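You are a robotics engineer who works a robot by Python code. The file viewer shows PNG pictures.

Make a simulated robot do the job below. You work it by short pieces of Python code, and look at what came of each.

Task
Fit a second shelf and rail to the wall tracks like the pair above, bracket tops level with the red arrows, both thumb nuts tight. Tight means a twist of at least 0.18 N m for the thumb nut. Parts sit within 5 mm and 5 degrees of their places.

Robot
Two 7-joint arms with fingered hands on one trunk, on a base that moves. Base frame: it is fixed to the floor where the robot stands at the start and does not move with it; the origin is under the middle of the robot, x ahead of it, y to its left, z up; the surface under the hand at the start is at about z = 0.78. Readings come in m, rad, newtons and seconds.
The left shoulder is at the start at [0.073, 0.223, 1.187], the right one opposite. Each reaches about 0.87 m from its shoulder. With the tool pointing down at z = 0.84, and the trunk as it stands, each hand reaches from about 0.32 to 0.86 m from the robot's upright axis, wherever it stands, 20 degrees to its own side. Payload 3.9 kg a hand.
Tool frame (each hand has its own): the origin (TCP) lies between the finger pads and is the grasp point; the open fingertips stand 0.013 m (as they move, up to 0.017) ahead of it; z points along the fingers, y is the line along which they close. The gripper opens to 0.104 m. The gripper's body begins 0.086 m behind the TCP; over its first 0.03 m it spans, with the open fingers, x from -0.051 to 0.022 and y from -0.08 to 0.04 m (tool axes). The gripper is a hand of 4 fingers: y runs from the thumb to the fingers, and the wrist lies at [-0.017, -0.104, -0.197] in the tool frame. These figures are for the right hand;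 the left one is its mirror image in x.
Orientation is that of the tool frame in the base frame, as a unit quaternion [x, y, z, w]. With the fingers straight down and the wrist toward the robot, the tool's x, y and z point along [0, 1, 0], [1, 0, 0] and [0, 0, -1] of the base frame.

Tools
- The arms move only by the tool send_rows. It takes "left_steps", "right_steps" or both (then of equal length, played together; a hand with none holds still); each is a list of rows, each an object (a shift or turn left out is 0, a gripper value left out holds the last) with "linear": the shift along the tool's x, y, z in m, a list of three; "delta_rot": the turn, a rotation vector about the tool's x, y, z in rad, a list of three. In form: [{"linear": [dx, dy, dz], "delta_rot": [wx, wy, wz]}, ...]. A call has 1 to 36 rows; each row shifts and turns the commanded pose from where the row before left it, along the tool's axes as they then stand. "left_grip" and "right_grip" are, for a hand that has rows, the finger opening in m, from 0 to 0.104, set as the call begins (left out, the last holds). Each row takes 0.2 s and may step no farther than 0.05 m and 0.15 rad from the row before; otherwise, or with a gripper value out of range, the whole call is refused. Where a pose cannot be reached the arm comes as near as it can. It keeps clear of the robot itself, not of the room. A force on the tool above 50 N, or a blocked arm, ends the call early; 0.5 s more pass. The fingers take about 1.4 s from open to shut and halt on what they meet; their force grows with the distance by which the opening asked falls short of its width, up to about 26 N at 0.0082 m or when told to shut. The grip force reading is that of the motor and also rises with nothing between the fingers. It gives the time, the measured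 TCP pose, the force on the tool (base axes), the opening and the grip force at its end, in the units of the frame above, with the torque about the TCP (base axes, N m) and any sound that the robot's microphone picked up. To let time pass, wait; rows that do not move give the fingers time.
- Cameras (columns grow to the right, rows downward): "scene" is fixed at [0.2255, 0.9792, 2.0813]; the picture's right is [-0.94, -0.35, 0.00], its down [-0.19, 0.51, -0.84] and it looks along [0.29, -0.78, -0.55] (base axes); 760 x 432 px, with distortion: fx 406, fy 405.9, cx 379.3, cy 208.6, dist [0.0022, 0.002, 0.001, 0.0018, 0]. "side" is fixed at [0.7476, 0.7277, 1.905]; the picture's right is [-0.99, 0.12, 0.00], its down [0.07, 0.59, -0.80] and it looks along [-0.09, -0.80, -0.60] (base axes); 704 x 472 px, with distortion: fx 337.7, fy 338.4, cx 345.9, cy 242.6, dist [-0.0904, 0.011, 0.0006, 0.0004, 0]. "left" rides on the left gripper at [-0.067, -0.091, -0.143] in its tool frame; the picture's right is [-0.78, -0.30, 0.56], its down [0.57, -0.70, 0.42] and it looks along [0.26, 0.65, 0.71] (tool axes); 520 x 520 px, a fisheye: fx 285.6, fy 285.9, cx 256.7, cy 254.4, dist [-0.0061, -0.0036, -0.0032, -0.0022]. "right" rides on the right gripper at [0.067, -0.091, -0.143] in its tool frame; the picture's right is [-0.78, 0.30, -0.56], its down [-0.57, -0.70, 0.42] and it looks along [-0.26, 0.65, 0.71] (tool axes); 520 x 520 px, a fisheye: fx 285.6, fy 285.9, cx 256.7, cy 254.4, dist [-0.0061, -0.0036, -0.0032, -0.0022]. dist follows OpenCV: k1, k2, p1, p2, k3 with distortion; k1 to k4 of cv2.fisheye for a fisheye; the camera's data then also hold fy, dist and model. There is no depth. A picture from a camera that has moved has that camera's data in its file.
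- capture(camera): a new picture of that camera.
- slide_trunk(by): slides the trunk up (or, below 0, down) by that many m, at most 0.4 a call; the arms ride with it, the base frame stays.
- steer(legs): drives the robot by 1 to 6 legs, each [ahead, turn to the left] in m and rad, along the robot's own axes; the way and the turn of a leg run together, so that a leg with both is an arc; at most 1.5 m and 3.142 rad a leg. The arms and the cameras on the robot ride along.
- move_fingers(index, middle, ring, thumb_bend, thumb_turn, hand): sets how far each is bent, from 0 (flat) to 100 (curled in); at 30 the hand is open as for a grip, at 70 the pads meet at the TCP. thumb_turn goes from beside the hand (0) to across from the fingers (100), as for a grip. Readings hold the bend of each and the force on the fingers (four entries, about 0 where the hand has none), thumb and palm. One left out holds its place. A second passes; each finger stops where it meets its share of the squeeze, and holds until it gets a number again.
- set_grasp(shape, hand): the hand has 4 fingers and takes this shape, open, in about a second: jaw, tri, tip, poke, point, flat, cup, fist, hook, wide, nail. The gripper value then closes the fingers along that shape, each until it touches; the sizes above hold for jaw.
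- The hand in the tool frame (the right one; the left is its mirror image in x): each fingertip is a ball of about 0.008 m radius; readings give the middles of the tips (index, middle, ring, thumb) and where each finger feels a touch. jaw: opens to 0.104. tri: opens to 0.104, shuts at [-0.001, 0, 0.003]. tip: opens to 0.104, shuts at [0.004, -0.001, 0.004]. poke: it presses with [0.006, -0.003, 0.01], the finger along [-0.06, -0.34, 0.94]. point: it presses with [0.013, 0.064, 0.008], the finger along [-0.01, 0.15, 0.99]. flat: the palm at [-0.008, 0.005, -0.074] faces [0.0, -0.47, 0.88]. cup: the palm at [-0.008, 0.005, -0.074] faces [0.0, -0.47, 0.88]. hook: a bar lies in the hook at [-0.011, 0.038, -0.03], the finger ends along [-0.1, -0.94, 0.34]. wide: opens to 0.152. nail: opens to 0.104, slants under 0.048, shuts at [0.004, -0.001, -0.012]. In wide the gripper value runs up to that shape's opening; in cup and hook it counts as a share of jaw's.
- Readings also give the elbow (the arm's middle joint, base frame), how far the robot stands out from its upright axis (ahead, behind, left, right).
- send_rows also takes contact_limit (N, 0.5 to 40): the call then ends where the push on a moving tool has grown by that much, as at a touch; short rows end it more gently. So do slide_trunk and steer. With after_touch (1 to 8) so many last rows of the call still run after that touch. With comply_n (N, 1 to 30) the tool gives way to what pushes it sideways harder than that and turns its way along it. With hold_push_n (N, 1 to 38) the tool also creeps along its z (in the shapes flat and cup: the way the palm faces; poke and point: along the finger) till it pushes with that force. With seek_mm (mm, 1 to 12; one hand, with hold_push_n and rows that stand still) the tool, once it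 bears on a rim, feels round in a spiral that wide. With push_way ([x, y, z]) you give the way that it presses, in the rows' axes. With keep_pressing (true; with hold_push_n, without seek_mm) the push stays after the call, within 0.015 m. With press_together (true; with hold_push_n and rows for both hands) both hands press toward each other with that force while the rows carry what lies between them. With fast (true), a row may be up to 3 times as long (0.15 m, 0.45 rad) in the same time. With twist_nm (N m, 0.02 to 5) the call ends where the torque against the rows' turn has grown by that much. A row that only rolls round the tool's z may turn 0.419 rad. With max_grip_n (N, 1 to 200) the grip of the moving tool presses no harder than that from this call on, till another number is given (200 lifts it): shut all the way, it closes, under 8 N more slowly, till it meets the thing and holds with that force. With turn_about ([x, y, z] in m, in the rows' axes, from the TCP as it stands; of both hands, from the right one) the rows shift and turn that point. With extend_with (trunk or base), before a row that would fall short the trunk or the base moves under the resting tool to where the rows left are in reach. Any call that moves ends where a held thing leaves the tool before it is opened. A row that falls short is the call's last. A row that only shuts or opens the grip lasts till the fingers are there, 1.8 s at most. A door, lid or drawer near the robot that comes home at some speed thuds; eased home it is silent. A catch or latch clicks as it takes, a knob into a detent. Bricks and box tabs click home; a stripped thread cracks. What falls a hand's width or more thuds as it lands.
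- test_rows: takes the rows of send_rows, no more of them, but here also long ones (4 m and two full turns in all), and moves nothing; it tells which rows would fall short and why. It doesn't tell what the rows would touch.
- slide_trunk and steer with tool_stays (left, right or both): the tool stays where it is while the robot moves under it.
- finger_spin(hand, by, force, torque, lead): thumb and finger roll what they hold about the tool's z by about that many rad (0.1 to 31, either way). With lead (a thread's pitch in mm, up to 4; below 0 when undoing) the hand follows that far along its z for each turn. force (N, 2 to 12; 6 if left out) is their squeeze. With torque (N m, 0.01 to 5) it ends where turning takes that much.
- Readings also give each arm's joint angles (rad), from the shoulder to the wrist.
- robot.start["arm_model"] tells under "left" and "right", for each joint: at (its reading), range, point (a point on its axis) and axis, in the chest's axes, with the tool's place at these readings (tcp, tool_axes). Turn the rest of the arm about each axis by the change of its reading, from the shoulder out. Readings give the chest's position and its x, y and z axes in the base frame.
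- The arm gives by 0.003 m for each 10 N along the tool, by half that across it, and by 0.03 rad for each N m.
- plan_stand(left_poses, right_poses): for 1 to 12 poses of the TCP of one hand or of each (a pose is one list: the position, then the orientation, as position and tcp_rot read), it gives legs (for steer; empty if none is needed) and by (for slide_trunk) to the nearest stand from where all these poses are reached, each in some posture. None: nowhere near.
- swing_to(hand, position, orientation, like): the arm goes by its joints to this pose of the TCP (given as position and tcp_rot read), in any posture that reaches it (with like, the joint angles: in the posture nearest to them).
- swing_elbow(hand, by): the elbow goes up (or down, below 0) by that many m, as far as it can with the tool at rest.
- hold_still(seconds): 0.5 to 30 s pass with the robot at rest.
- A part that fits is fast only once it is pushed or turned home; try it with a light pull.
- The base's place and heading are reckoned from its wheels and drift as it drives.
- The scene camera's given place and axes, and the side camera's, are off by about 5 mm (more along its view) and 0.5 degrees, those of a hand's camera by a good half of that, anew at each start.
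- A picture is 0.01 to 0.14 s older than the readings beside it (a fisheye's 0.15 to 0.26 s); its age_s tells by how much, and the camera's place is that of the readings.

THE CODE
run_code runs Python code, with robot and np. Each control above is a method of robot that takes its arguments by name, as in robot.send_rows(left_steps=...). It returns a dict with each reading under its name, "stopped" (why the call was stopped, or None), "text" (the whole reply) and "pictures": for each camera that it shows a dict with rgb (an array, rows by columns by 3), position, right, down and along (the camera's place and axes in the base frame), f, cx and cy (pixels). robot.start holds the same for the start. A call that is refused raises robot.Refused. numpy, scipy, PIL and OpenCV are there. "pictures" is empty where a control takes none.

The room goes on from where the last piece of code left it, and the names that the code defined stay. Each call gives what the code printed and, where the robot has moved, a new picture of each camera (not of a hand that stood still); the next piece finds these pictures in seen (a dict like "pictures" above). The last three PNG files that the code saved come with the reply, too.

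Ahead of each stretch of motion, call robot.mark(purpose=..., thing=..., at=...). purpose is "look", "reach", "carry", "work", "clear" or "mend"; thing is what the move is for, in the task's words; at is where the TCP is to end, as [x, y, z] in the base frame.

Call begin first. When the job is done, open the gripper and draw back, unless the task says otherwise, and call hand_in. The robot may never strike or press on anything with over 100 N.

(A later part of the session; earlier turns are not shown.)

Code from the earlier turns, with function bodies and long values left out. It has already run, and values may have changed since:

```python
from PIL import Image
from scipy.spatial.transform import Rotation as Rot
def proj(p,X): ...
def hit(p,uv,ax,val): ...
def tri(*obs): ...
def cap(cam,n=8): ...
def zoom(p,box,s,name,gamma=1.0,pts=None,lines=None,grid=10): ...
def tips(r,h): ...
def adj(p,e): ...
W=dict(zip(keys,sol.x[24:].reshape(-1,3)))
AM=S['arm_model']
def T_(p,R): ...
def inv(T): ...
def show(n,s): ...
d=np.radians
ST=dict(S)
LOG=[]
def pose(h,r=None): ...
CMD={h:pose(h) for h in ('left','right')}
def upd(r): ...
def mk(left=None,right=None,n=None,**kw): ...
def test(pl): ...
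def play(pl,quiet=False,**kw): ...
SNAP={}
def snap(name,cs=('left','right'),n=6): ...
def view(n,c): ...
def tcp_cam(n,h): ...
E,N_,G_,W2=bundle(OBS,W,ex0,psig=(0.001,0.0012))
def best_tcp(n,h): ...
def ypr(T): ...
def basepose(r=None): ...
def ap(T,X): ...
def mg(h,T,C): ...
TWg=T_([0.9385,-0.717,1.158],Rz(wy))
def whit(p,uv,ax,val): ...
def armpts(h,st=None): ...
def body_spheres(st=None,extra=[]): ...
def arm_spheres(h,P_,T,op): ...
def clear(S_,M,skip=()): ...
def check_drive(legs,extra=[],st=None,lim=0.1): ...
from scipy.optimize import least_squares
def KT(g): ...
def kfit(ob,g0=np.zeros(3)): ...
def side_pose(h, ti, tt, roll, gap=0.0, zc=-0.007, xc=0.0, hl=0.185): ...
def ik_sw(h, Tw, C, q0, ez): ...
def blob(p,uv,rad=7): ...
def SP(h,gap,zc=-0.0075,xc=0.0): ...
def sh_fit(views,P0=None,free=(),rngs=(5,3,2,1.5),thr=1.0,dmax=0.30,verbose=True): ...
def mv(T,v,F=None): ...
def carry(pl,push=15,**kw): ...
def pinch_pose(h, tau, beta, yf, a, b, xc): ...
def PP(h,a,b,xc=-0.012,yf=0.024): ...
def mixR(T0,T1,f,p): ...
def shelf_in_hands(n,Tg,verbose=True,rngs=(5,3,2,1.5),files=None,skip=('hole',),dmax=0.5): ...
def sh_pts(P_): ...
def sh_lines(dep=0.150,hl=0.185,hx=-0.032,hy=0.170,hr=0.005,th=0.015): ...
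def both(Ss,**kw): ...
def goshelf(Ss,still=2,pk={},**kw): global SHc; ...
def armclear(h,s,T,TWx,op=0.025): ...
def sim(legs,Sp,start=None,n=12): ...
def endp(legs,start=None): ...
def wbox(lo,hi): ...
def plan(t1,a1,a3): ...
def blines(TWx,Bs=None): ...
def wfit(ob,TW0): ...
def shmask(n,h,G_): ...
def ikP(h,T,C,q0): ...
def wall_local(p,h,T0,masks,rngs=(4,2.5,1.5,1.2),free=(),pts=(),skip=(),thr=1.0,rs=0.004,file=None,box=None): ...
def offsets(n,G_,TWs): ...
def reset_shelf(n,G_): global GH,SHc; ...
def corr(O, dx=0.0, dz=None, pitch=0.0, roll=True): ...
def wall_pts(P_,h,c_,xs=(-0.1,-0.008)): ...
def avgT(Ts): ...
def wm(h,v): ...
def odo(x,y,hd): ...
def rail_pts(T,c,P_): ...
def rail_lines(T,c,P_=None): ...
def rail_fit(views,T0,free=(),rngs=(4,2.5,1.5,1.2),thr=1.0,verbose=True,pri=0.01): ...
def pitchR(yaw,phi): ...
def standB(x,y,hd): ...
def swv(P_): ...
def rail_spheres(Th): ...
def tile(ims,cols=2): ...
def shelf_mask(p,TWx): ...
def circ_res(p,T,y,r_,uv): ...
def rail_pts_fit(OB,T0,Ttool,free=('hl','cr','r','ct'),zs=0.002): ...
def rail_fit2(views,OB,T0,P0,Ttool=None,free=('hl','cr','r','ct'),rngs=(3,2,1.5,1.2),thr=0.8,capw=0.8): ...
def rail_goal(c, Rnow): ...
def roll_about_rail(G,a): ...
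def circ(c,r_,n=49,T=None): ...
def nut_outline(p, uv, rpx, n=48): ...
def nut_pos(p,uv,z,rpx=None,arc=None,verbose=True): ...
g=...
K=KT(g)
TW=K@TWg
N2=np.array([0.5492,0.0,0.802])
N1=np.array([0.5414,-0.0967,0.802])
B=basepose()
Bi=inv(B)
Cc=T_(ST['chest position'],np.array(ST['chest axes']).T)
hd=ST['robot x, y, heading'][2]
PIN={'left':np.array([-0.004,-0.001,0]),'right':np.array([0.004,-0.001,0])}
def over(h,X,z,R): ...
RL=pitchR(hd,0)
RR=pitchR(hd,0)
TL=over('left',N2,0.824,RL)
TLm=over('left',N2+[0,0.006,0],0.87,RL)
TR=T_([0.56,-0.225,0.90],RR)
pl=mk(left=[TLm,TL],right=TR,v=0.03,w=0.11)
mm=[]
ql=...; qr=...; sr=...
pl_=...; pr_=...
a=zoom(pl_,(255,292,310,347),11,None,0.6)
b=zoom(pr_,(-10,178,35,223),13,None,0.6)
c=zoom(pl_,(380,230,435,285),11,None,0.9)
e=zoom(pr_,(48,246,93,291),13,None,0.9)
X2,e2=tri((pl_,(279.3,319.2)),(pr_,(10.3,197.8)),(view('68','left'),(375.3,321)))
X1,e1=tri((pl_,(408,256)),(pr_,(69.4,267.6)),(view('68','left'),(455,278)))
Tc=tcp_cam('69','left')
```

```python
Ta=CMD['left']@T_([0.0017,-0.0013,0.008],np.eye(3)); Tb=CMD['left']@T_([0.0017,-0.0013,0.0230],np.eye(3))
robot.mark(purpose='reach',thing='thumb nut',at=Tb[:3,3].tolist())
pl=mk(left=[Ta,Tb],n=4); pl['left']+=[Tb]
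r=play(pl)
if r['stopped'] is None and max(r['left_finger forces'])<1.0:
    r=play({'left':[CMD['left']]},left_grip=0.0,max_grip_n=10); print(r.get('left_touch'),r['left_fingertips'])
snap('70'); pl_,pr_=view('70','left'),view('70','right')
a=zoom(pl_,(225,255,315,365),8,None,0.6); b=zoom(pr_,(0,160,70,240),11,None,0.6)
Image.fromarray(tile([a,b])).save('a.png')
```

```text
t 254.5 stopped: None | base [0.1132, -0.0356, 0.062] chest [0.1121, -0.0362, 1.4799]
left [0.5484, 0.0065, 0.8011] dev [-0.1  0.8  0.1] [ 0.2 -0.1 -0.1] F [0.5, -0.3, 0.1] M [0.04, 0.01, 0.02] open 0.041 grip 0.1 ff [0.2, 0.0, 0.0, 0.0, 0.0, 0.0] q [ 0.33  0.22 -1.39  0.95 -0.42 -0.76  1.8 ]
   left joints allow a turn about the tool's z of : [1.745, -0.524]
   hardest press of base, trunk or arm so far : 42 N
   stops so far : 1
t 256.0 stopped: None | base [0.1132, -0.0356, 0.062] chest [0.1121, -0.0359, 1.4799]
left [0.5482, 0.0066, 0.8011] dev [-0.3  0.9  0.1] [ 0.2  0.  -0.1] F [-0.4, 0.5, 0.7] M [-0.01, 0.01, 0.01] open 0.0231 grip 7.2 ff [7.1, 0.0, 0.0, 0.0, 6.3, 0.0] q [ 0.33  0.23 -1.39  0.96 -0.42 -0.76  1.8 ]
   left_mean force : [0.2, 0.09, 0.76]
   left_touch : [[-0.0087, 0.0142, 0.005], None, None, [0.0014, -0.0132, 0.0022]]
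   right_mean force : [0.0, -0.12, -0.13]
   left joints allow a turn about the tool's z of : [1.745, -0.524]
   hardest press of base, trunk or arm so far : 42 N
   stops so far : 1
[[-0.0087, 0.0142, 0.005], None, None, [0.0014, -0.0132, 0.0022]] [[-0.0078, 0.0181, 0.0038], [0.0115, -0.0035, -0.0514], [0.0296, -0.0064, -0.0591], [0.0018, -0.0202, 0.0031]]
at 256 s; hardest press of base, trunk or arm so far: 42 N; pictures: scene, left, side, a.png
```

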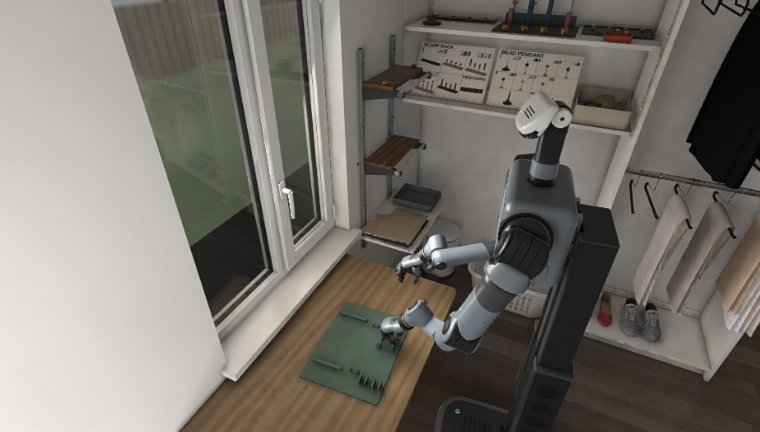

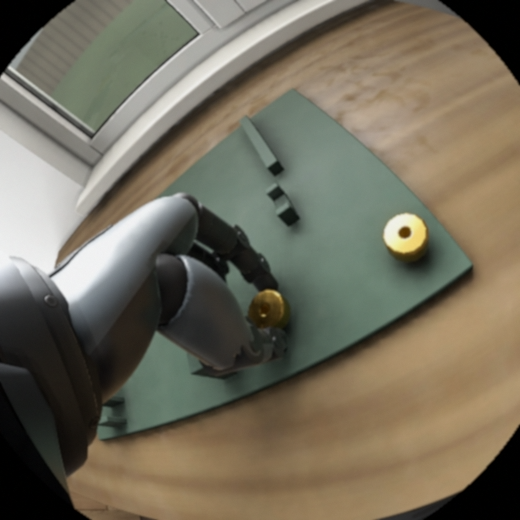

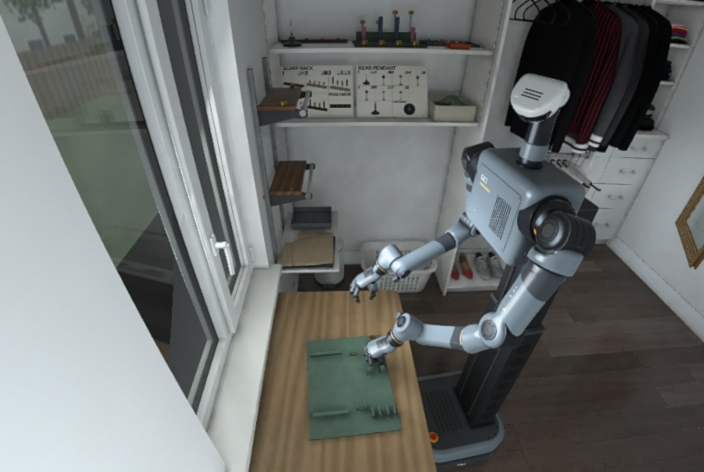

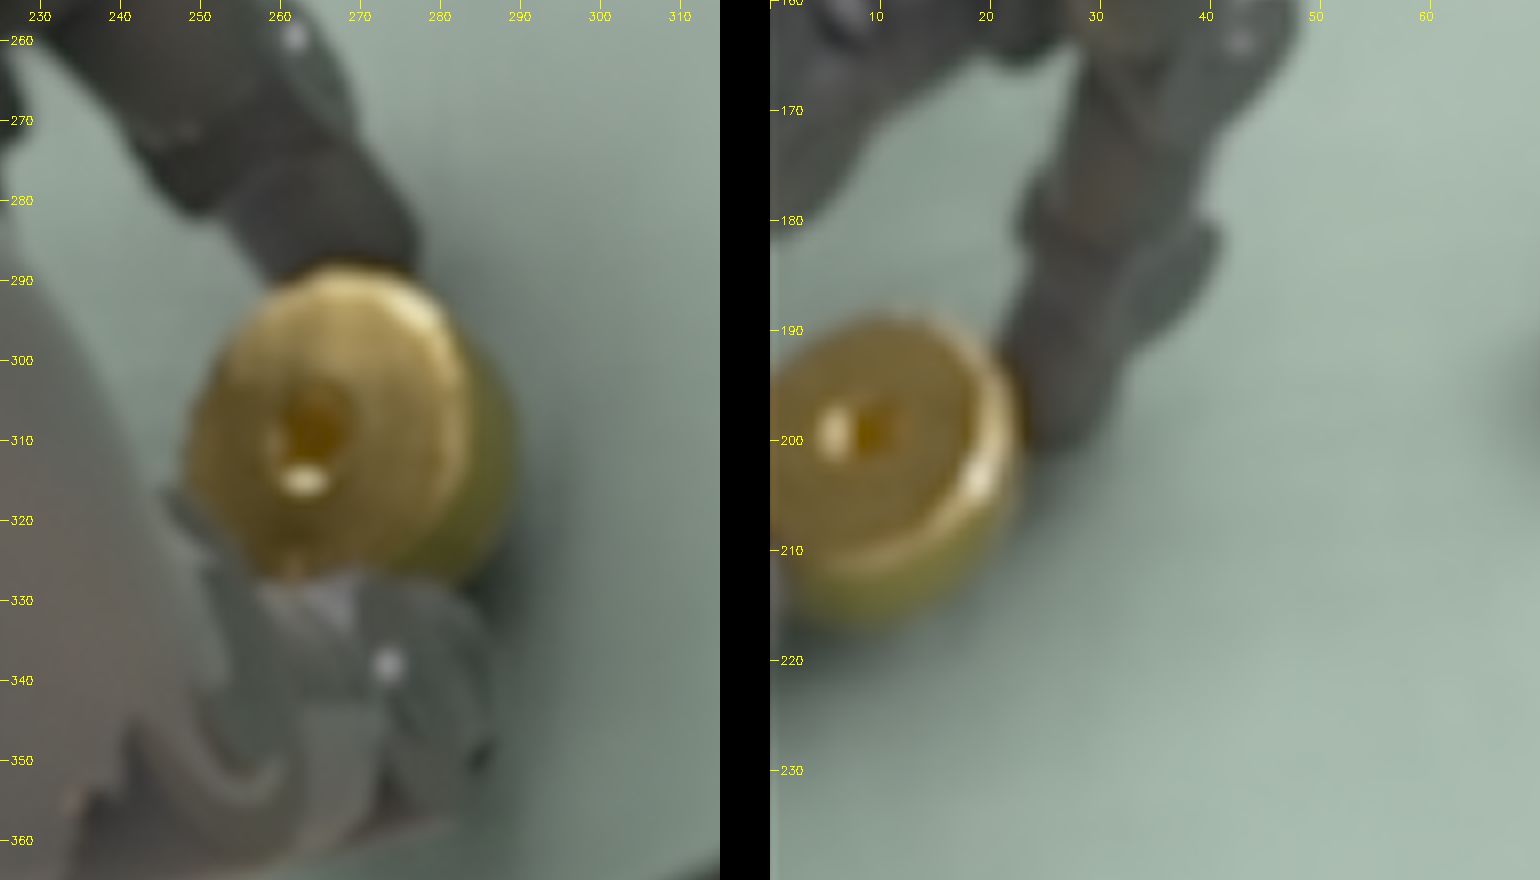

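```python
T1=CMD['left']@T_([0,0,-0.03],np.eye(3))
robot.mark(purpose='carry',thing='thumb nut',at=T1[:3,3].tolist())
pl=mk(left=T1,n=5); pl['left']+=[T1]
r=play(pl); print(r.get('left_touch'),r['left_fingertips'])
robot.mark(purpose='reach',thing='thumb nut',at=CMD['right'][:3,3].tolist())
r=upd(robot.set_grasp(shape='tip',hand='right')); print(r['right_fingertips'],r['right_opening'],r['left_opening'],r['left_finger forces'],r.get('left_touch'))
snap('71'); pl_,pr_=view('71','left'),view('71','right')
a=zoom(pl_,(225,255,315,365),8,None,0.6); b=zoom(pr_,(0,125,70,205),11,None,0.6)
Image.fromarray(tile([a,b])).save('a.png')
```

```text
t 257.5 stopped: None | base [0.1132, -0.0356, 0.062] chest [0.1124, -0.0359, 1.4798]
left [0.5482, 0.0066, 0.8313] dev [-0.3  0.9  0.3] [ 0.2  0.  -0.1] F [-0.4, 0.1, -0.5] M [0.0, -0.02, 0.0] open 0.0239 grip 10.0 ff [9.0, 0.0, 0.0, 0.0, 9.0, 0.0] q [ 0.33  0.31 -1.38  1.14 -0.36 -0.86  1.72]
   left_touch : [[-0.009, 0.0121, 0.0044], None, None, [-0.0002, -0.0144, 0.0025]]
   left joints allow a turn about the tool's z of : [2.094, -0.873]
   hardest press of base, trunk or arm so far : 42 N
   stops so far : 1
[[-0.009, 0.0121, 0.0044], None, None, [-0.0002, -0.0144, 0.0025]] [[-0.0078, 0.0181, 0.0038], [0.0115, -0.0023, -0.0568], [0.0301, -0.0048, -0.0656], [0.0006, -0.02, 0.0014]]
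[[0.0119, 0.0583, 0.0031], [-0.0108, -0.003, -0.0425], [-0.0292, -0.0072, -0.0517], [0.0, -0.0583, 0.0011]] 0.1037 0.0239 [8.9, 0.0, 0.0, 0.1, 8.8, 0.0] [[-0.0088, 0.0135, 0.0043], None, None, [-0.0004, -0.0135, 0.0029]]
at 258 s; hardest press of base, trunk or arm so far: 42 N; pictures: scene, right, left, side, a.png
```

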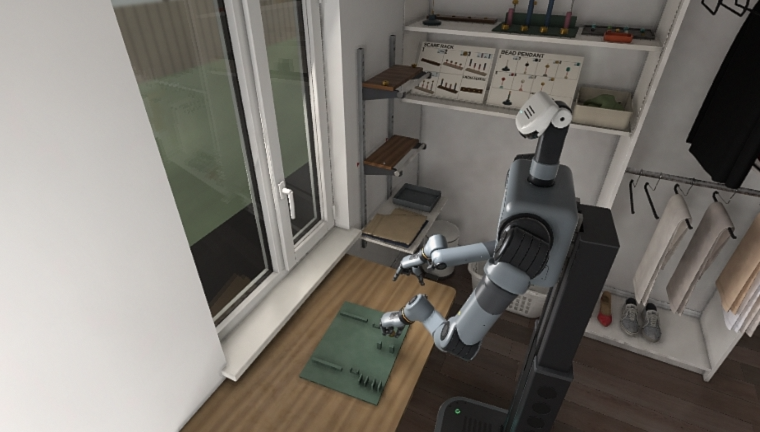

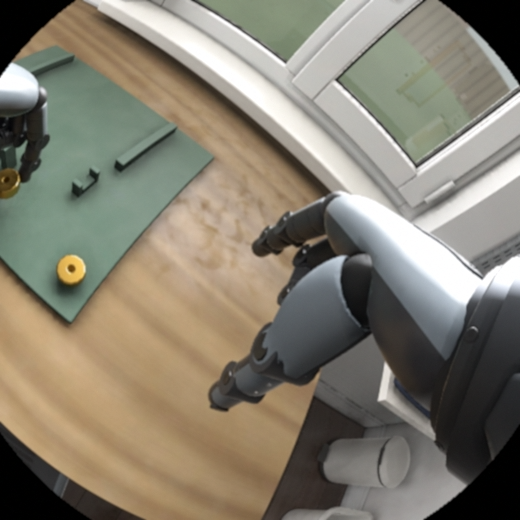

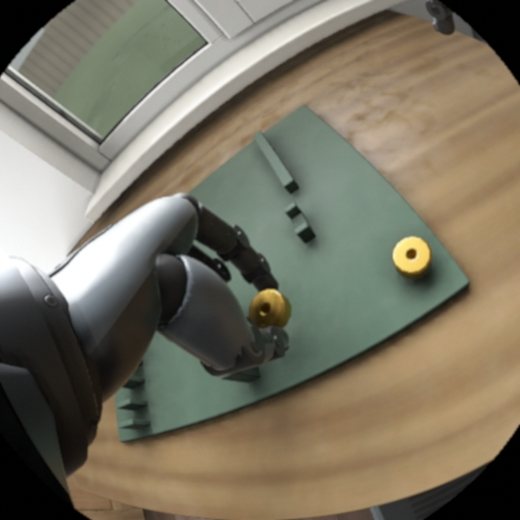

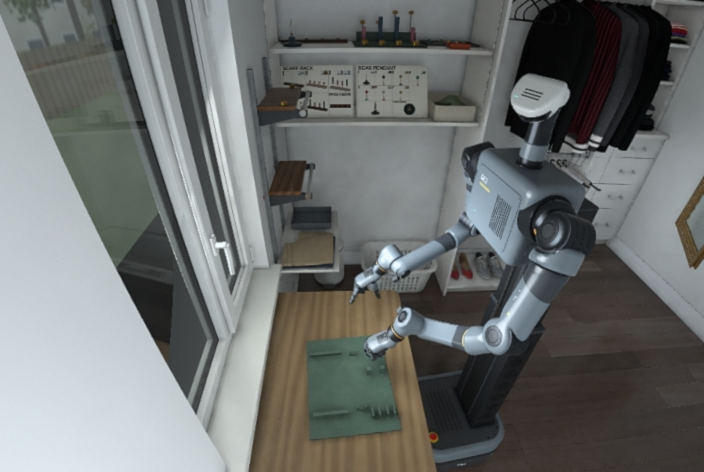

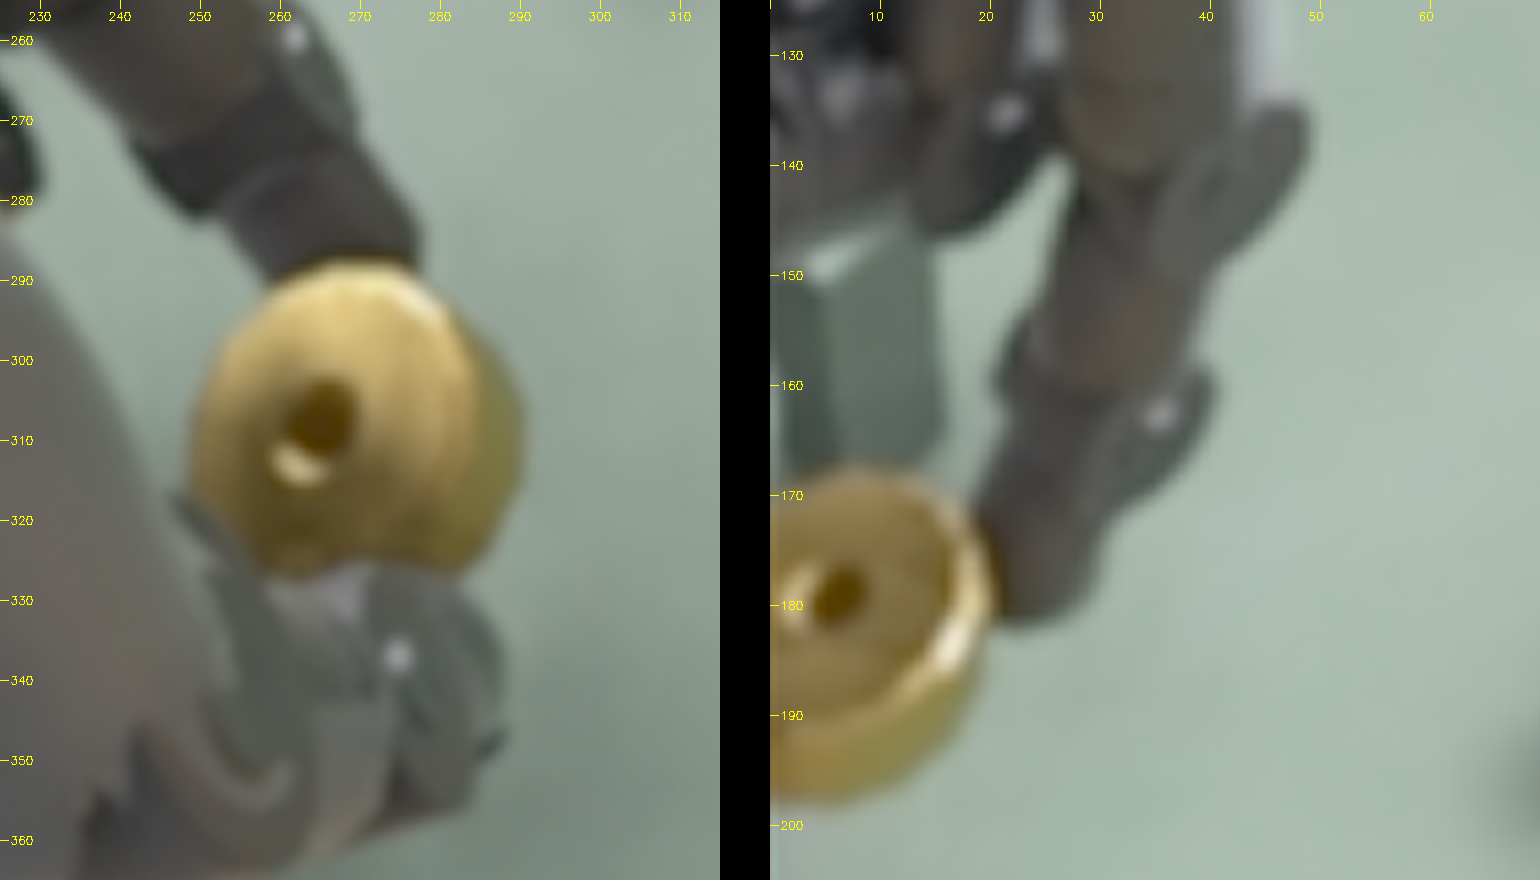

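```python
for n in ('50','52','54','56','58'):
    s_=SNAP[n]['st']; Bn=inv(basepose(s_))
    print(n,s_['robot x, y, heading'],round(s_['chest position'][2],3))
    for h in('left','right'):
        T=Bn@pose(h,s_); print('   ',h,T[:3,3].round(3),ypr(T),'q',np.round(s_[h+'_joint angles'],2),'el',ap(Bn,np.array(s_[h+'_elbow'])).round(3),s_.get(h+" joints allow a turn about the tool's z of"))
print(np.round(AM['right']['range'],2).tolist()); print(np.round(AM['left']['range'],2).tolist())
for L_ in LOG:
    if "right joints allow a turn about the tool's z of" in L_ and L_['right_position'][2]>1.15 and abs(Rot.from_quat(L_['right_tcp_rot']).as_matrix()[2,2]+1)<0.1:
        Bn=inv(basepose(L_)); T=Bn@pose('right',L_); print(L_['clock'],T[:3,3].round(3),ypr(T),np.round(L_['right_joint angles'],2),ap(Bn,np.array(L_['right_elbow'])).round(2),L_["right joints allow a turn about the tool's z of"])
```

```text
50 [0.1372, -0.0326, 0.039] 1.481
    left [0.663 0.093 1.22 ] [-171.39    5.51 -133.78] q [ 0.76  0.22 -0.27  1.43  0.55 -1.88  2.26] el [0.306 0.25  1.297] [2.094, -1.047]
    right [ 0.68  -0.243  1.219] [  -2.68   -5.64 -135.48] q [ 0.78  0.55 -0.27  1.32  0.81 -1.8   1.97] el [ 0.302 -0.335  1.333] [0.698, -2.793]
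52 [0.151, -0.6558, -0.174] 1.481
    left [0.664 0.099 1.219] [-171.14    5.58 -133.7 ] q [ 0.76  0.22 -0.27  1.43  0.55 -1.88  2.26] el [0.302 0.252 1.296] [2.094, -1.047]
    right [ 0.681 -0.239  1.219] [  -2.29   -5.67 -135.4 ] q [ 0.78  0.55 -0.27  1.32  0.81 -1.8   1.97] el [ 0.304 -0.332  1.331] [0.698, -2.793]
54 [0.1509, -0.6558, -0.174] 1.48
    left [0.713 0.071 1.2  ] [-169.36    7.08 -133.56] q [ 0.92  0.21 -0.37  1.14  0.59 -1.68  2.28] el [0.332 0.233 1.33 ] [2.094, -0.524]
    right [ 0.738 -0.267  1.198] [  -0.49   -7.03 -135.41] q [ 1.02  0.51 -0.35  0.8   0.83 -1.58  1.74] el [ 0.344 -0.302  1.383] [0.175, -2.094]
56 [0.1509, -0.6558, -0.174] 1.48
    left [0.71 0.08 1.19] [-169.34    6.82 -133.46] q [ 0.89  0.22 -0.36  1.15  0.59 -1.68  2.26] el [0.325 0.235 1.325] [2.094, -0.524]
    right [ 0.738 -0.27   1.19 ] [  -0.48   -7.04 -135.52] q [ 1.01  0.51 -0.35  0.79  0.82 -1.57  1.72] el [ 0.344 -0.303  1.382] [0.175, -2.094]
58 [0.151, -0.6558, -0.174] 1.481
    left [0.654 0.085 1.225] [-169.15    6.99 -133.44] q [ 0.73  0.24 -0.33  1.52  0.57 -1.87  2.36] el [0.298 0.258 1.29 ] [4.712, -0.698]
    right [ 0.683 -0.263  1.222] [  -0.59   -7.   -135.51] q [ 0.77  0.59 -0.25  1.3   0.82 -1.78  1.89] el [ 0.301 -0.347  1.339] [0.698, -2.618]
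[[-1.15, 2.97], [-0.4, 2.57], [-2.57, 2.57], [0.03, 2.51], [-2.86, 2.86], [-2.01, 2.01], [-3.0, 3.0]]
[[-1.15, 2.97], [-0.4, 2.57], [-2.57, 2.57], [0.03, 2.51], [-2.86, 2.86], [-2.01, 2.01], [-3.0, 3.0]]
98.6 [0.51  0.004 1.194] [  69.43  -16.12 -160.09] [ 0.84  0.64 -0.8   2.12  0.84 -1.72  1.68] [ 0.31 -0.34  1.26] [2.094, -4.363]
at 258 s; hardest press of base, trunk or arm so far: 42 N; pictures: none, as the robot has not moved
```

```python
STUD={'left':np.array([-0.1108,-0.0005,0.027]),'right':np.array([-0.1102,-0.3409,0.027])}
def nutpose(h,yaw,dz=0.0,dx=0.0,TWx=None):
    TWx=TW if TWx is None else TWx; R=pitchR(d(yaw),0); return TWx@T_(STUD[h]+[dx,0,0.0155+dz]-R@PIN[h],R)
Cb=Bi@Cc
for st in [(-0.80,0.0,-4),(-0.83,0.0,-6),(-0.83,0.0,-10),(-0.86,-0.01,-8)]:
    Bx=standB(*st); Cx=Bx@Cb; print('stand',st,min(clear(body_spheres(ST)[-20:],inv(TW)@Bx).items(),key=lambda kv:kv[1][0]))
    for h,yaws in(('right',(0,15,30)),('left',(-15,0))):
        for yw in yaws:
            for ez in (1.27,1.36):
                s=ik_sw(h,nutpose(h,yw),Cx,np.array([0.8,0.4,-0.3,1.3,0.3,-1.7,0.6]),ez)
                print('  ',h,yw,s['err'],s['margin'],s['q'].round(2),'el',ap(inv(TW),s['elbow']).round(2),armclear(h,s,nutpose(h,yw),TW))
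```

```text
stand (-0.8, 0.0, -4) ('leg', (np.float64(0.06580430728820205), 'base'))
   right 0 0.0 0.62 [ 0.68  0.21  0.13  1.33  0.2  -1.36 -0.04] el [-0.53 -0.28  0.12] {'upR2': (0.048, 'wrist')}
   right 0 0.0 0.92 [ 0.73  0.85 -0.61  1.44  0.8  -1.08  0.48] el [-0.56 -0.42  0.2 ] {'closet shelf': (0.012, 'upper'), 'closet things': (0.018, 'upper'), 'upR2': (0.048, 'wrist')}
   right 15 0.0001 0.62 [ 0.72  0.26  0.16  1.27  0.39 -1.39 -0.33] el [-0.52 -0.29  0.14] {}
   right 15 0.0 0.94 [ 0.74  0.83 -0.54  1.37  0.99 -1.07  0.09] el [-0.55 -0.42  0.2 ] {'closet shelf': (0.015, 'upper'), 'closet things': (0.022, 'upper')}
   right 30 0.0001 0.56 [ 0.78  0.31  0.19  1.16  0.57 -1.44 -0.6 ] el [-0.51 -0.3   0.15] {'closet shelf': (0.041, 'wrist'), 'closet things': (0.031, 'wrist')}
   right 30 0.0 0.86 [ 0.78  0.77 -0.44  1.24  1.15 -1.15 -0.32] el [-0.54 -0.4   0.2 ] {'closet shelf': (0.029, 'upper'), 'closet things': (0.031, 'wrist')}
   left -15 0.0 0.34 [ 0.7  -0.06 -0.22  1.35 -0.01 -1.37  0.26] el [-0.51  0.15  0.12] {}
   left -15 0.0 0.83 [ 0.95  0.57 -0.95  1.49  0.62 -1.18  0.84] el [-0.45  0.29  0.2 ] {}
   left 0 0.0 0.31 [ 0.71 -0.1  -0.26  1.31 -0.18 -1.41  0.54] el [-0.51  0.14  0.12] {'upL2': (0.048, 'wrist')}
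   left 0 0.0 0.69 [ 0.98  0.52 -0.99  1.47  0.51 -1.32  1.12] el [-0.45  0.28  0.2 ] {'upL2': (0.048, 'wrist')}
stand (-0.83, 0.0, -6) ('leg', (np.float64(0.08204586806129022), 'base'))
   right 0 0.0001 0.63 [ 0.82  0.23  0.07  1.1   0.23 -1.26 -0.02] el [-0.54 -0.29  0.15] {'upR2': (0.048, 'wrist')}
   right 0 0.0 0.93 [ 0.85  0.69 -0.6   1.21  0.77 -1.08  0.36] el [-0.56 -0.39  0.2 ] {'closet shelf': (0.044, 'upper'), 'upR2': (0.048, 'wrist')}
   right 15 0.0002 0.68 [ 0.86  0.28  0.09  1.03  0.44 -1.28 -0.33] el [-0.54 -0.3   0.17] {}
   right 15 0.0 0.91 [ 0.87  0.64 -0.48  1.12  0.92 -1.09 -0.05] el [-0.55 -0.38  0.2 ] {}
   right 30 0.0004 0.69 [ 0.95  0.34  0.07  0.88  0.65 -1.31 -0.63] el [-0.52 -0.31  0.2 ] {'closet shelf': (0.041, 'wrist'), 'closet things': (0.032, 'wrist')}
   right 30 0.0 0.76 [ 0.93  0.47 -0.17  0.92  0.87 -1.25 -0.53] el [-0.53 -0.34  0.2 ] {'closet shelf': (0.041, 'wrist'), 'closet things': (0.031, 'wrist')}
   left -15 0.0001 0.38 [ 0.77 -0.02 -0.16  1.24  0.02 -1.32  0.25] el [-0.52  0.15  0.13] {}
   left -15 0.0 0.85 [ 0.96  0.54 -0.89  1.37  0.63 -1.16  0.76] el [-0.47  0.27  0.2 ] {}
   left 0 0.0001 0.34 [ 0.78 -0.06 -0.2   1.2  -0.15 -1.36  0.54] el [-0.52  0.14  0.13] {'upL2': (0.048, 'wrist')}
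   left 0 0.0 0.73 [ 0.98  0.5  -0.93  1.35  0.51 -1.28  1.05] el [-0.47  0.26  0.2 ] {'upL2': (0.048, 'wrist')}
stand (-0.83, 0.0, -10) ('leg', (np.float64(0.08843025879107652), 'base'))
   right 0 0.0002 0.59 [ 0.89  0.19 -0.01  1.    0.25 -1.21 -0.01] el [-0.55 -0.29  0.17] {'upR2': (0.048, 'wrist')}
   right 0 0.0 0.93 [ 0.92  0.55 -0.59  1.09  0.73 -1.08  0.3 ] el [-0.56 -0.37  0.2 ] {'upR2': (0.048, 'wrist')}
   right 15 0.0003 0.64 [ 0.95  0.24  0.    0.92  0.47 -1.22 -0.32] el [-0.54 -0.3   0.19] {}
   right 15 0.0 0.87 [ 0.95  0.47 -0.4   0.98  0.82 -1.12 -0.14] el [-0.55 -0.35  0.2 ] {}
   right 30 0.0007 0.7 [ 1.05  0.31 -0.05  0.74  0.73 -1.24 -0.63] el [-0.53 -0.31  0.22] {'closet shelf': (0.041, 'wrist'), 'closet things': (0.032, 'wrist')}
   right 30 0.0001 0.7 [ 1.06  0.32 -0.06  0.73  0.74 -1.24 -0.63] el [-0.53 -0.31  0.22] {'closet shelf': (0.041, 'wrist'), 'closet things': (0.031, 'wrist')}
   left -15 0.0 0.42 [ 0.71  0.02 -0.11  1.33  0.01 -1.36  0.24] el [-0.52  0.15  0.12] {}
   left -15 0.0 0.84 [ 0.9   0.66 -0.86  1.47  0.64 -1.17  0.8 ] el [-0.46  0.28  0.2 ] {}
   left 0 0.0 0.39 [ 0.71 -0.01 -0.15  1.3  -0.17 -1.4   0.52] el [-0.52  0.14  0.12] {'upL2': (0.048, 'wrist')}
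   left 0 0.0 0.71 [ 0.93  0.62 -0.91  1.45  0.52 -1.3   1.09] el [-0.46  0.27  0.2 ] {'upL2': (0.048, 'wrist')}
stand (-0.86, -0.01, -8) ('low', (np.float64(0.10339948802110337), 'right hand'))
   right 0 0.0004 0.64 [ 0.98  0.24 -0.06  0.83  0.31 -1.13  0.02] el [-0.55 -0.3   0.2 ] {'upR2': (0.048, 'wrist')}
   right 0 0.0 0.78 [ 0.97  0.38 -0.34  0.88  0.54 -1.09  0.15] el [-0.56 -0.33  0.2 ] {'upR2': (0.048, 'wrist')}
   right 15 0.0006 0.69 [ 1.05  0.3  -0.09  0.73  0.57 -1.12 -0.31] el [-0.55 -0.31  0.22] {}
   right 15 0.0001 0.69 [ 1.05  0.31 -0.1   0.72  0.58 -1.12 -0.31] el [-0.55 -0.31  0.22] {}
   right 30 0.0026 0.44 [ 1.21  0.42 -0.44  0.47  1.12 -1.07 -0.65] el [-0.53 -0.32  0.27] {'closet shelf': (0.042, 'wrist'), 'closet things': (0.032, 'wrist')}
   right 30 0.0016 0.4 [ 1.24  0.43 -0.54  0.44  1.23 -1.04 -0.65] el [-0.53 -0.32  0.28] {'closet shelf': (0.041, 'wrist'), 'closet things': (0.032, 'wrist')}
   left -15 0.0001 0.43 [ 0.83  0.03 -0.11  1.14  0.07 -1.27  0.22] el [-0.53  0.14  0.15] {}
   left -15 0.0 0.88 [ 0.96  0.53 -0.81  1.26  0.64 -1.13  0.67] el [-0.49  0.25  0.2 ] {}
   left 0 0.0001 0.4 [ 0.83 -0.   -0.15  1.1  -0.11 -1.31  0.52] el [-0.53  0.13  0.15] {'upL2': (0.048, 'wrist')}
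   left 0 0.0 0.77 [ 0.98  0.49 -0.85  1.24  0.51 -1.24  0.97] el [-0.49  0.24  0.2 ] {'upL2': (0.048, 'wrist')}
at 258 s; hardest press of base, trunk or arm so far: 42 N; pictures: none, as the robot has not moved
```

```python
STAND=(-0.835,0.0,-7); YAW={'left':-10,'right':10}
BW=standB(*STAND); CARRY={h:inv(BW)@nutpose(h,YAW[h],dz=0.025,dx=-0.05) for h in YAW}
for h in CARRY: print(h,CARRY[h][:3,3].round(3),ypr(CARRY[h]))
N1=np.array([0.5412,-0.0962,0.802])
TLc=B@CARRY['left']; TLm=T_(CMD['left'][:3,3]+[0.03,0.04,0.12],CMD['left'][:3,:3])
TR=over('right',N1,0.824,RR); TRm=over('right',N1+[0.002,-0.025,0],0.865,RR)
pl=mk(left=[TLm,TLc],right=[TRm,TR],v=0.035,w=0.1); test(pl)
ql=np.array(ST['left_joint angles']); qr=np.array(ST['right_joint angles']); mm=[]
for a,b in zip(pl['left'],pl['right']):
    sl=ikP('left',a,Cc,ql); sr=ikP('right',b,Cc,qr); ql,qr=sl['q'],sr['q']
    mm.append(min(np.linalg.norm(x[1]-y[1])-x[2]-y[2] for x in arm_spheres('left',sl['P'],a,0.03) for y in arm_spheres('right',sr['P'],b,0.06)))
print(np.round(mm,3))
if min(mm)>0.03:
    robot.mark(purpose='reach',thing='thumb nut',at=TR[:3,3].tolist())
    for h in pl: pl[h]+=[pl[h][-1]]*2
    r=play(pl,right_grip=0.042); print(r['right_fingertips'],r['left_touch'],ap(Bi,np.array([r['left_elbow'],r['right_elbow']])).round(3))
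    snap('72'); pl_,pr_=view('72','left'),view('72','right')
    a=zoom(pr_,(190,260,280,370),8,None,0.7,lines=[circ(N1,0.0134)],pts=tips(ST,'right'),grid=10)
    b=zoom(pl_,(225,255,315,365),8,None,0.6)
    Image.fromarray(tile([a,b])).save('a.png')
```

```text
left [0.67  0.086 1.226] [ 87.   0. 180.]
right [ 0.713 -0.26   1.226] [107.   0. 180.]
test: 15 rows every row is in reach
left fingertips at the last pose, as now bent (base frame): [[0.796, 0.083, 1.221], [0.775, 0.102, 1.282], [0.772, 0.121, 1.29], [0.757, 0.091, 1.223]]
right fingertips at the last pose, as now bent (base frame): [[0.599, -0.085, 0.822], [0.54, -0.112, 0.868], [0.537, -0.131, 0.876], [0.483, -0.104, 0.824]]
[0.066 0.057 0.049 0.052 0.071 0.101 0.135 0.162 0.195 0.234 0.275 0.274 0.274 0.273 0.273]
t 262.2 stopped: None | base [0.1132, -0.0356, 0.062] chest [0.1124, -0.0358, 1.4799]
left [0.7771, 0.0884, 1.2258] dev [ 0.  -3.   0.3] [-0.1  0.1 -0.1] F [0.0, 0.2, -1.7] M [0.0, 0.01, -0.03] open 0.0239 grip 10.3 ff [8.6, 0.0, 0.0, 0.0, 8.6, 0.0] q [ 0.92  0.67 -0.92  1.65  0.6  -1.31  0.99]
right [0.5416, -0.1007, 0.8246] dev [-0.8 -0.6  0.6] [-0.2  0.3 -0.2] F [0.2, -1.3, -0.5] M [0.0, 0.03, 0.02] open 0.0414 grip 0.0 ff [0.0, 0.0, 0.0, 0.0, 0.0, 0.0] q [-0.08  0.22 -0.78  1.22 -0.62 -0.62  1.24]
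   left_mean force : [0.14, -0.1, -0.55]
   left_touch : [[-0.0091, 0.0127, 0.0044], None, None, [-0.0003, -0.0144, 0.0021]]
   right_mean force : [-0.02, -0.02, -0.14]
   left joints allow a turn about the tool's z of : [1.745, -1.745]
   right joints allow a turn about the tool's z of : [0.698, -2.269]
   hardest press of base, trunk or arm so far : 42 N
   stops so far : 1
[[0.0085, 0.0285, 0.0036], [-0.0101, -0.0028, -0.0459], [-0.0293, -0.0068, -0.0542], [-0.0001, -0.0307, 0.0028]] [[-0.0091, 0.0127, 0.0044], None, None, [-0.0003, -0.0144, 0.0021]] [[ 0.317  0.344  1.364]
 [ 0.066 -0.267  1.194]]
at 262 s; hardest press of base, trunk or arm so far: 42 N; pictures: scene, right, left, side, a.png
```

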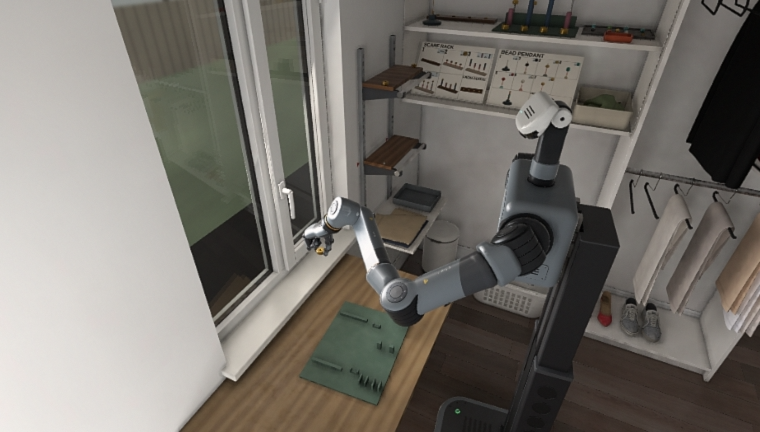

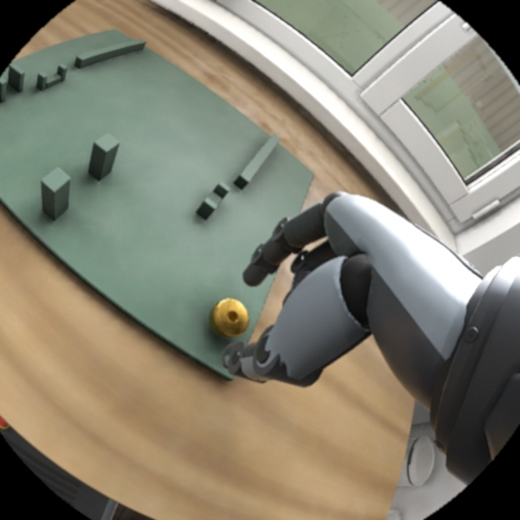

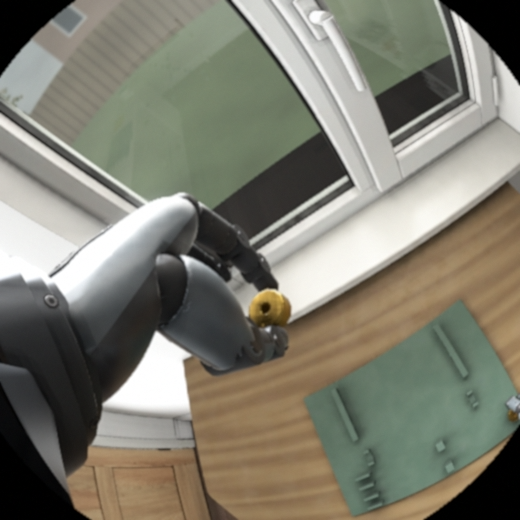

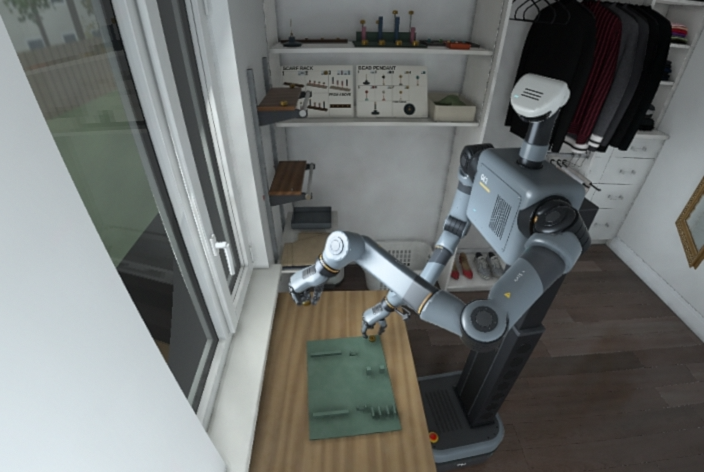

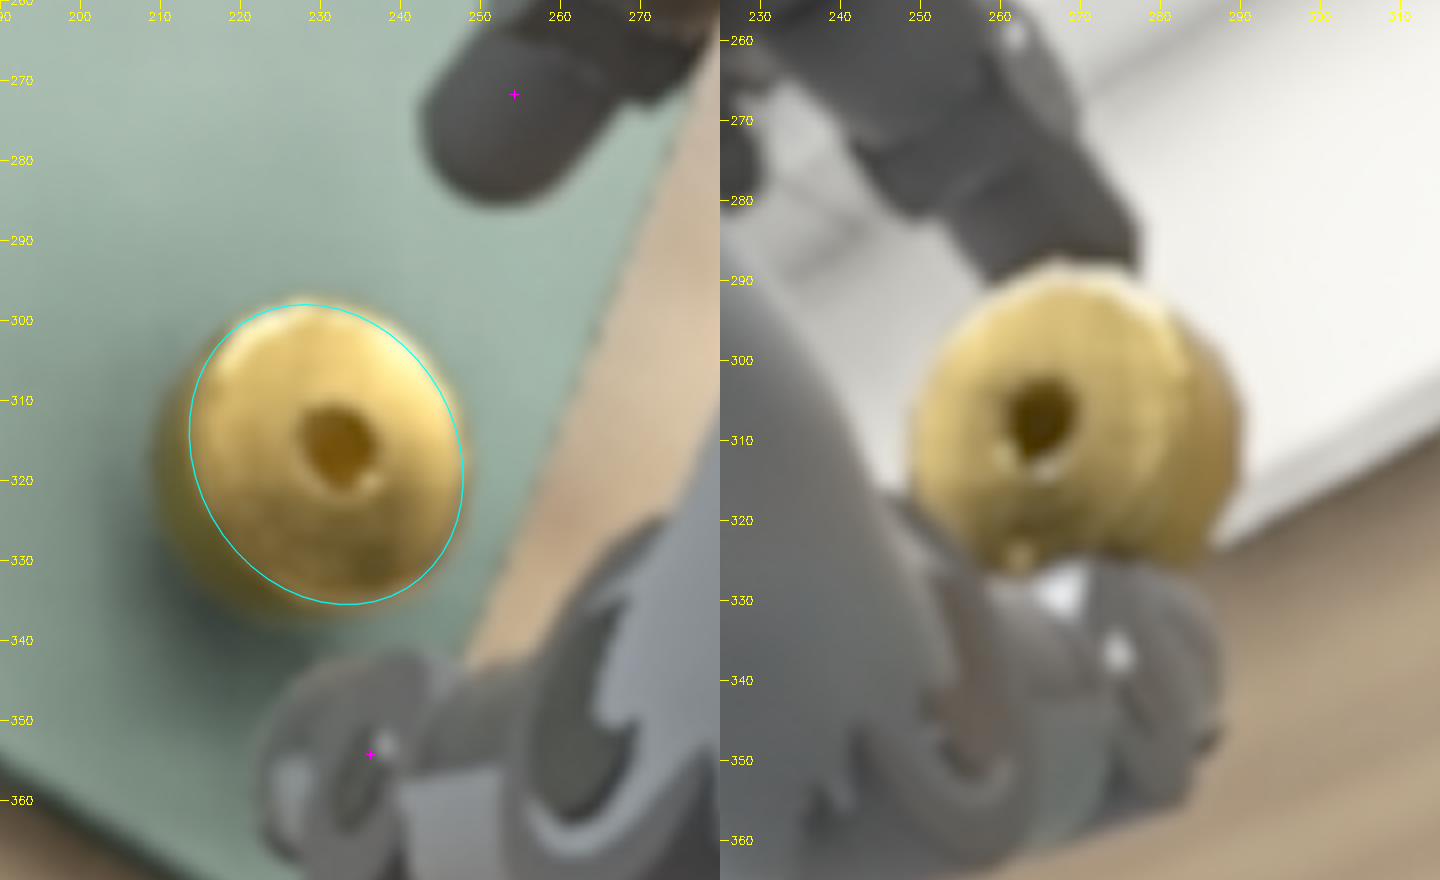

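```python
Tc=tcp_cam('72','right'); v=ap(inv(Tc),hit(pr_,(232.2,316.7),2,0.802)); print((v*1e3).round(1))
dx,dy=v[0]-0.0040,v[1]+0.0009; dz=float(np.clip(v[2]+0.0014,0.0225,0.024)); print(dx,dy,dz)
Ta=CMD['right']@T_([dx,dy,0.008],np.eye(3)); Tb=CMD['right']@T_([dx,dy,dz],np.eye(3))
robot.mark(purpose='reach',thing='thumb nut',at=Tb[:3,3].tolist())
pl=mk(right=[Ta,Tb],n=4); pl['right']+=[Tb]
r=play(pl)
if r['stopped'] is None and max(r['right_finger forces'])<1.0:
    r=play({'right':[CMD['right']]},right_grip=0.0,max_grip_n=10); print(r.get('right_touch'),r['right_fingertips'])
    if 0.021<r['right_opening']<0.028 and r['right_finger forces'][0]>4 and r['right_finger forces'][4]>4:
        T1=CMD['right']@T_([0,0,-0.03],np.eye(3))
        robot.mark(purpose='carry',thing='thumb nut',at=T1[:3,3].tolist())
        pl=mk(right=T1,n=5); pl['right']+=[T1]
        r=play(pl); print(r.get('right_touch'),r['right_fingertips'])
snap('73'); pl_,pr_=view('73','left'),view('73','right')
a=zoom(pr_,(200,255,290,365),8,'a.png',0.6)
```

```text
[ 5.5 -1.3 21.6]
0.001498010876253151 -0.0004109190614302158 0.02300263399471396
t 263.3 stopped: None | base [0.1132, -0.0356, 0.062] chest [0.1123, -0.0376, 1.482]
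right [0.5414, -0.0978, 0.8022] dev [-0.5  0.9  1.2] [-0.2  0.2 -0.2] F [-0.2, 0.2, 0.0] M [-0.01, -0.01, -0.01] open 0.0414 grip 0.0 ff [0.0, 0.0, 0.1, 0.1, 0.0, 0.1] q [-0.03  0.21 -0.83  1.08 -0.69 -0.57  1.39]
   left_touch : [[-0.0084, 0.0135, 0.0038], None, None, [-0.0001, -0.0145, 0.0035]]
   right joints allow a turn about the tool's z of : [0.873, -2.094]
   hardest press of base, trunk or arm so far : 42 N
   stops so far : 1
t 264.8 stopped: None | base [0.1132, -0.0356, 0.062] chest [0.1125, -0.0379, 1.482]
right [0.5401, -0.0979, 0.8009] dev [-1.8  0.8 -0.1] [-0.2  0.3 -0.2] F [-0.8, -0.5, -0.6] M [0.01, -0.01, 0.05] open 0.0221 grip 5.4 ff [9.1, 0.0, 0.0, 0.0, 9.3, 0.0] q [-0.03  0.21 -0.83  1.08 -0.7  -0.57  1.39]
   left_mean force : [-0.05, -0.16, -0.29]
   left_touch : [[-0.0089, 0.0132, 0.0045], None, None, [-0.0005, -0.0146, 0.0027]]
   right_mean force : [0.04, -0.08, 0.19]
   right_touch : [[0.0075, 0.0122, 0.0042], None, None, [-0.0006, -0.0136, 0.002]]
   right joints allow a turn about the tool's z of : [0.873, -2.094]
   hardest press of base, trunk or arm so far : 42 N
   stops so far : 1
[[0.0075, 0.0122, 0.0042], None, None, [-0.0006, -0.0136, 0.002]] [[0.0078, 0.0175, 0.0038], [-0.0109, -0.0024, -0.0511], [-0.0298, -0.0071, -0.0584], [-0.0012, -0.0214, 0.0027]]
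t 266.2 stopped: None | base [0.1132, -0.0356, 0.062] chest [0.1126, -0.0378, 1.4818]
right [0.5421, -0.0984, 0.8302] dev [ 0.2  0.3 -0.8] [-0.2  0.3 -0.2] F [0.8, 0.3, -1.0] M [0.0, -0.01, -0.03] open 0.0206 grip 3.8 ff [4.6, 0.1, 0.0, 0.1, 4.4, 0.0] q [-0.06  0.26 -0.84  1.25 -0.59 -0.66  1.29]
   left_touch : [[-0.0087, 0.013, 0.0034], None, None, [0.0001, -0.0144, 0.0035]]
   right_touch : [[0.0073, 0.0112, 0.0056], None, None, [0.0004, -0.0157, 0.0031]]
   right joints allow a turn about the tool's z of : [0.873, -2.443]
   hardest press of base, trunk or arm so far : 42 N
   stops so far : 1
[[0.0073, 0.0112, 0.0056], None, None, [0.0004, -0.0157, 0.0031]] [[0.0079, 0.0175, 0.0055], [-0.0105, -0.0023, -0.0549], [-0.03, -0.0052, -0.0626], [0.0005, -0.0208, 0.0036]]
at 266 s; hardest press of base, trunk or arm so far: 42 N; pictures: scene, right, side, a.png
```

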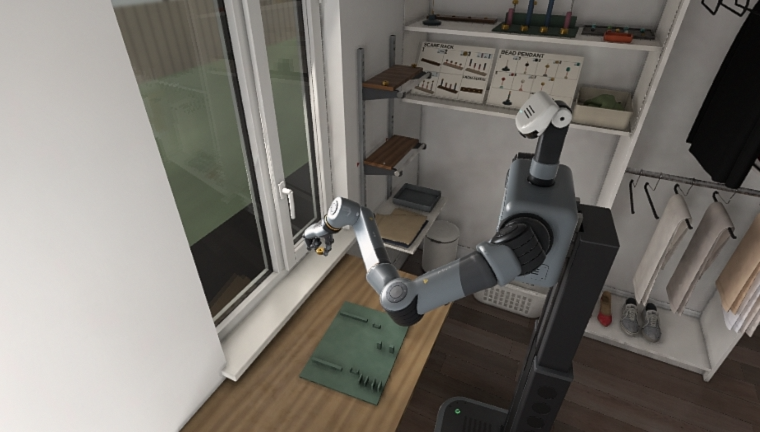

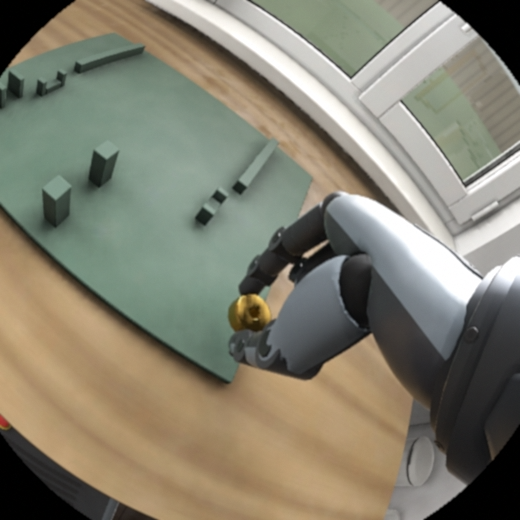

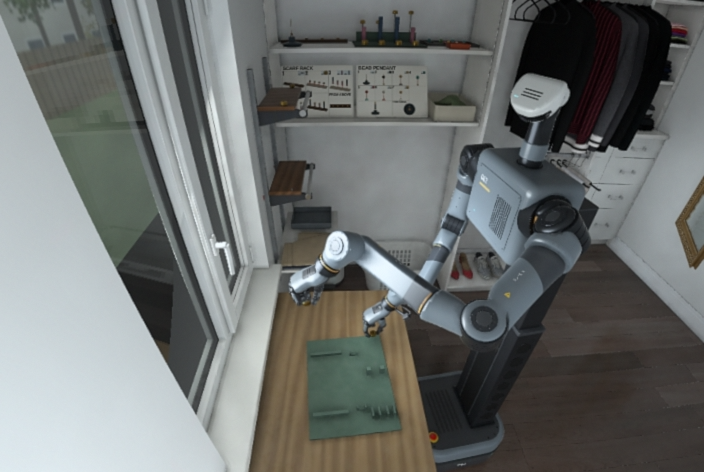

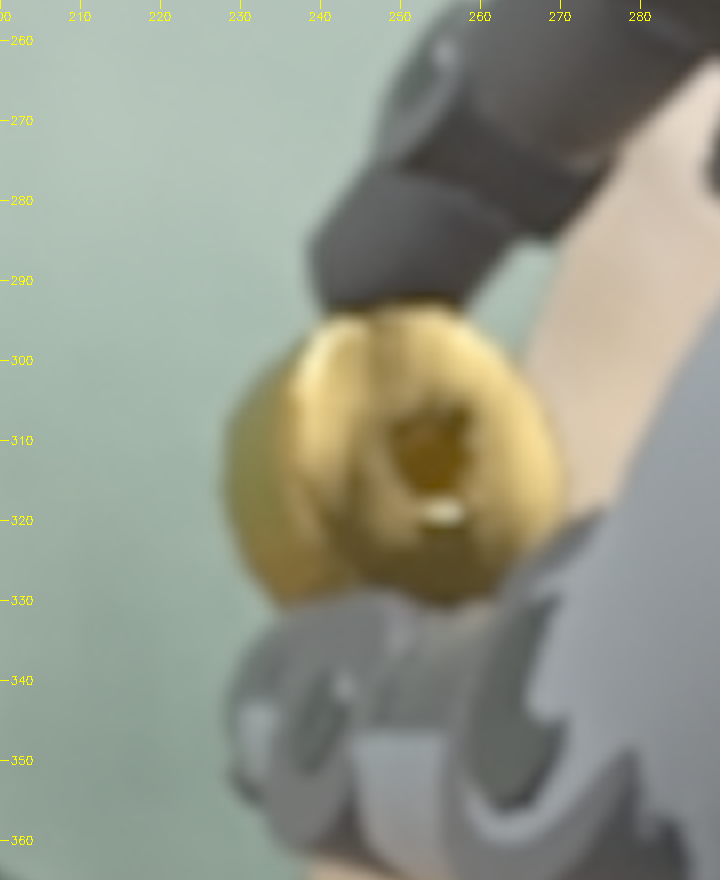

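```python
print(ST['right_bend'],ST['left_bend'])
p1=cap('right',12); p1=adj(p1,E['right'])
ims=[zoom(view('70','left'),(240,280,300,340),10,None,0.8),zoom(view('72','left'),(240,280,300,340),10,None,0.8),zoom(p1,(220,282,280,342),10,None,0.8),
zoom(view('69','left'),(252,290,312,350),10,None,0.8),zoom(view('72','right'),(200,288,260,348),10,None,0.8),zoom(view('71','left'),(240,280,300,340),10,None,0.8)]
Image.fromarray(tile(ims,3)).save('a.png')
```

```text
[62.0, 99.0, 100.0, 61.0, 100.0] [62.0, 100.0, 100.0, 61.0, 100.0]
at 266 s; hardest press of base, trunk or arm so far: 42 N; pictures: a.png
```

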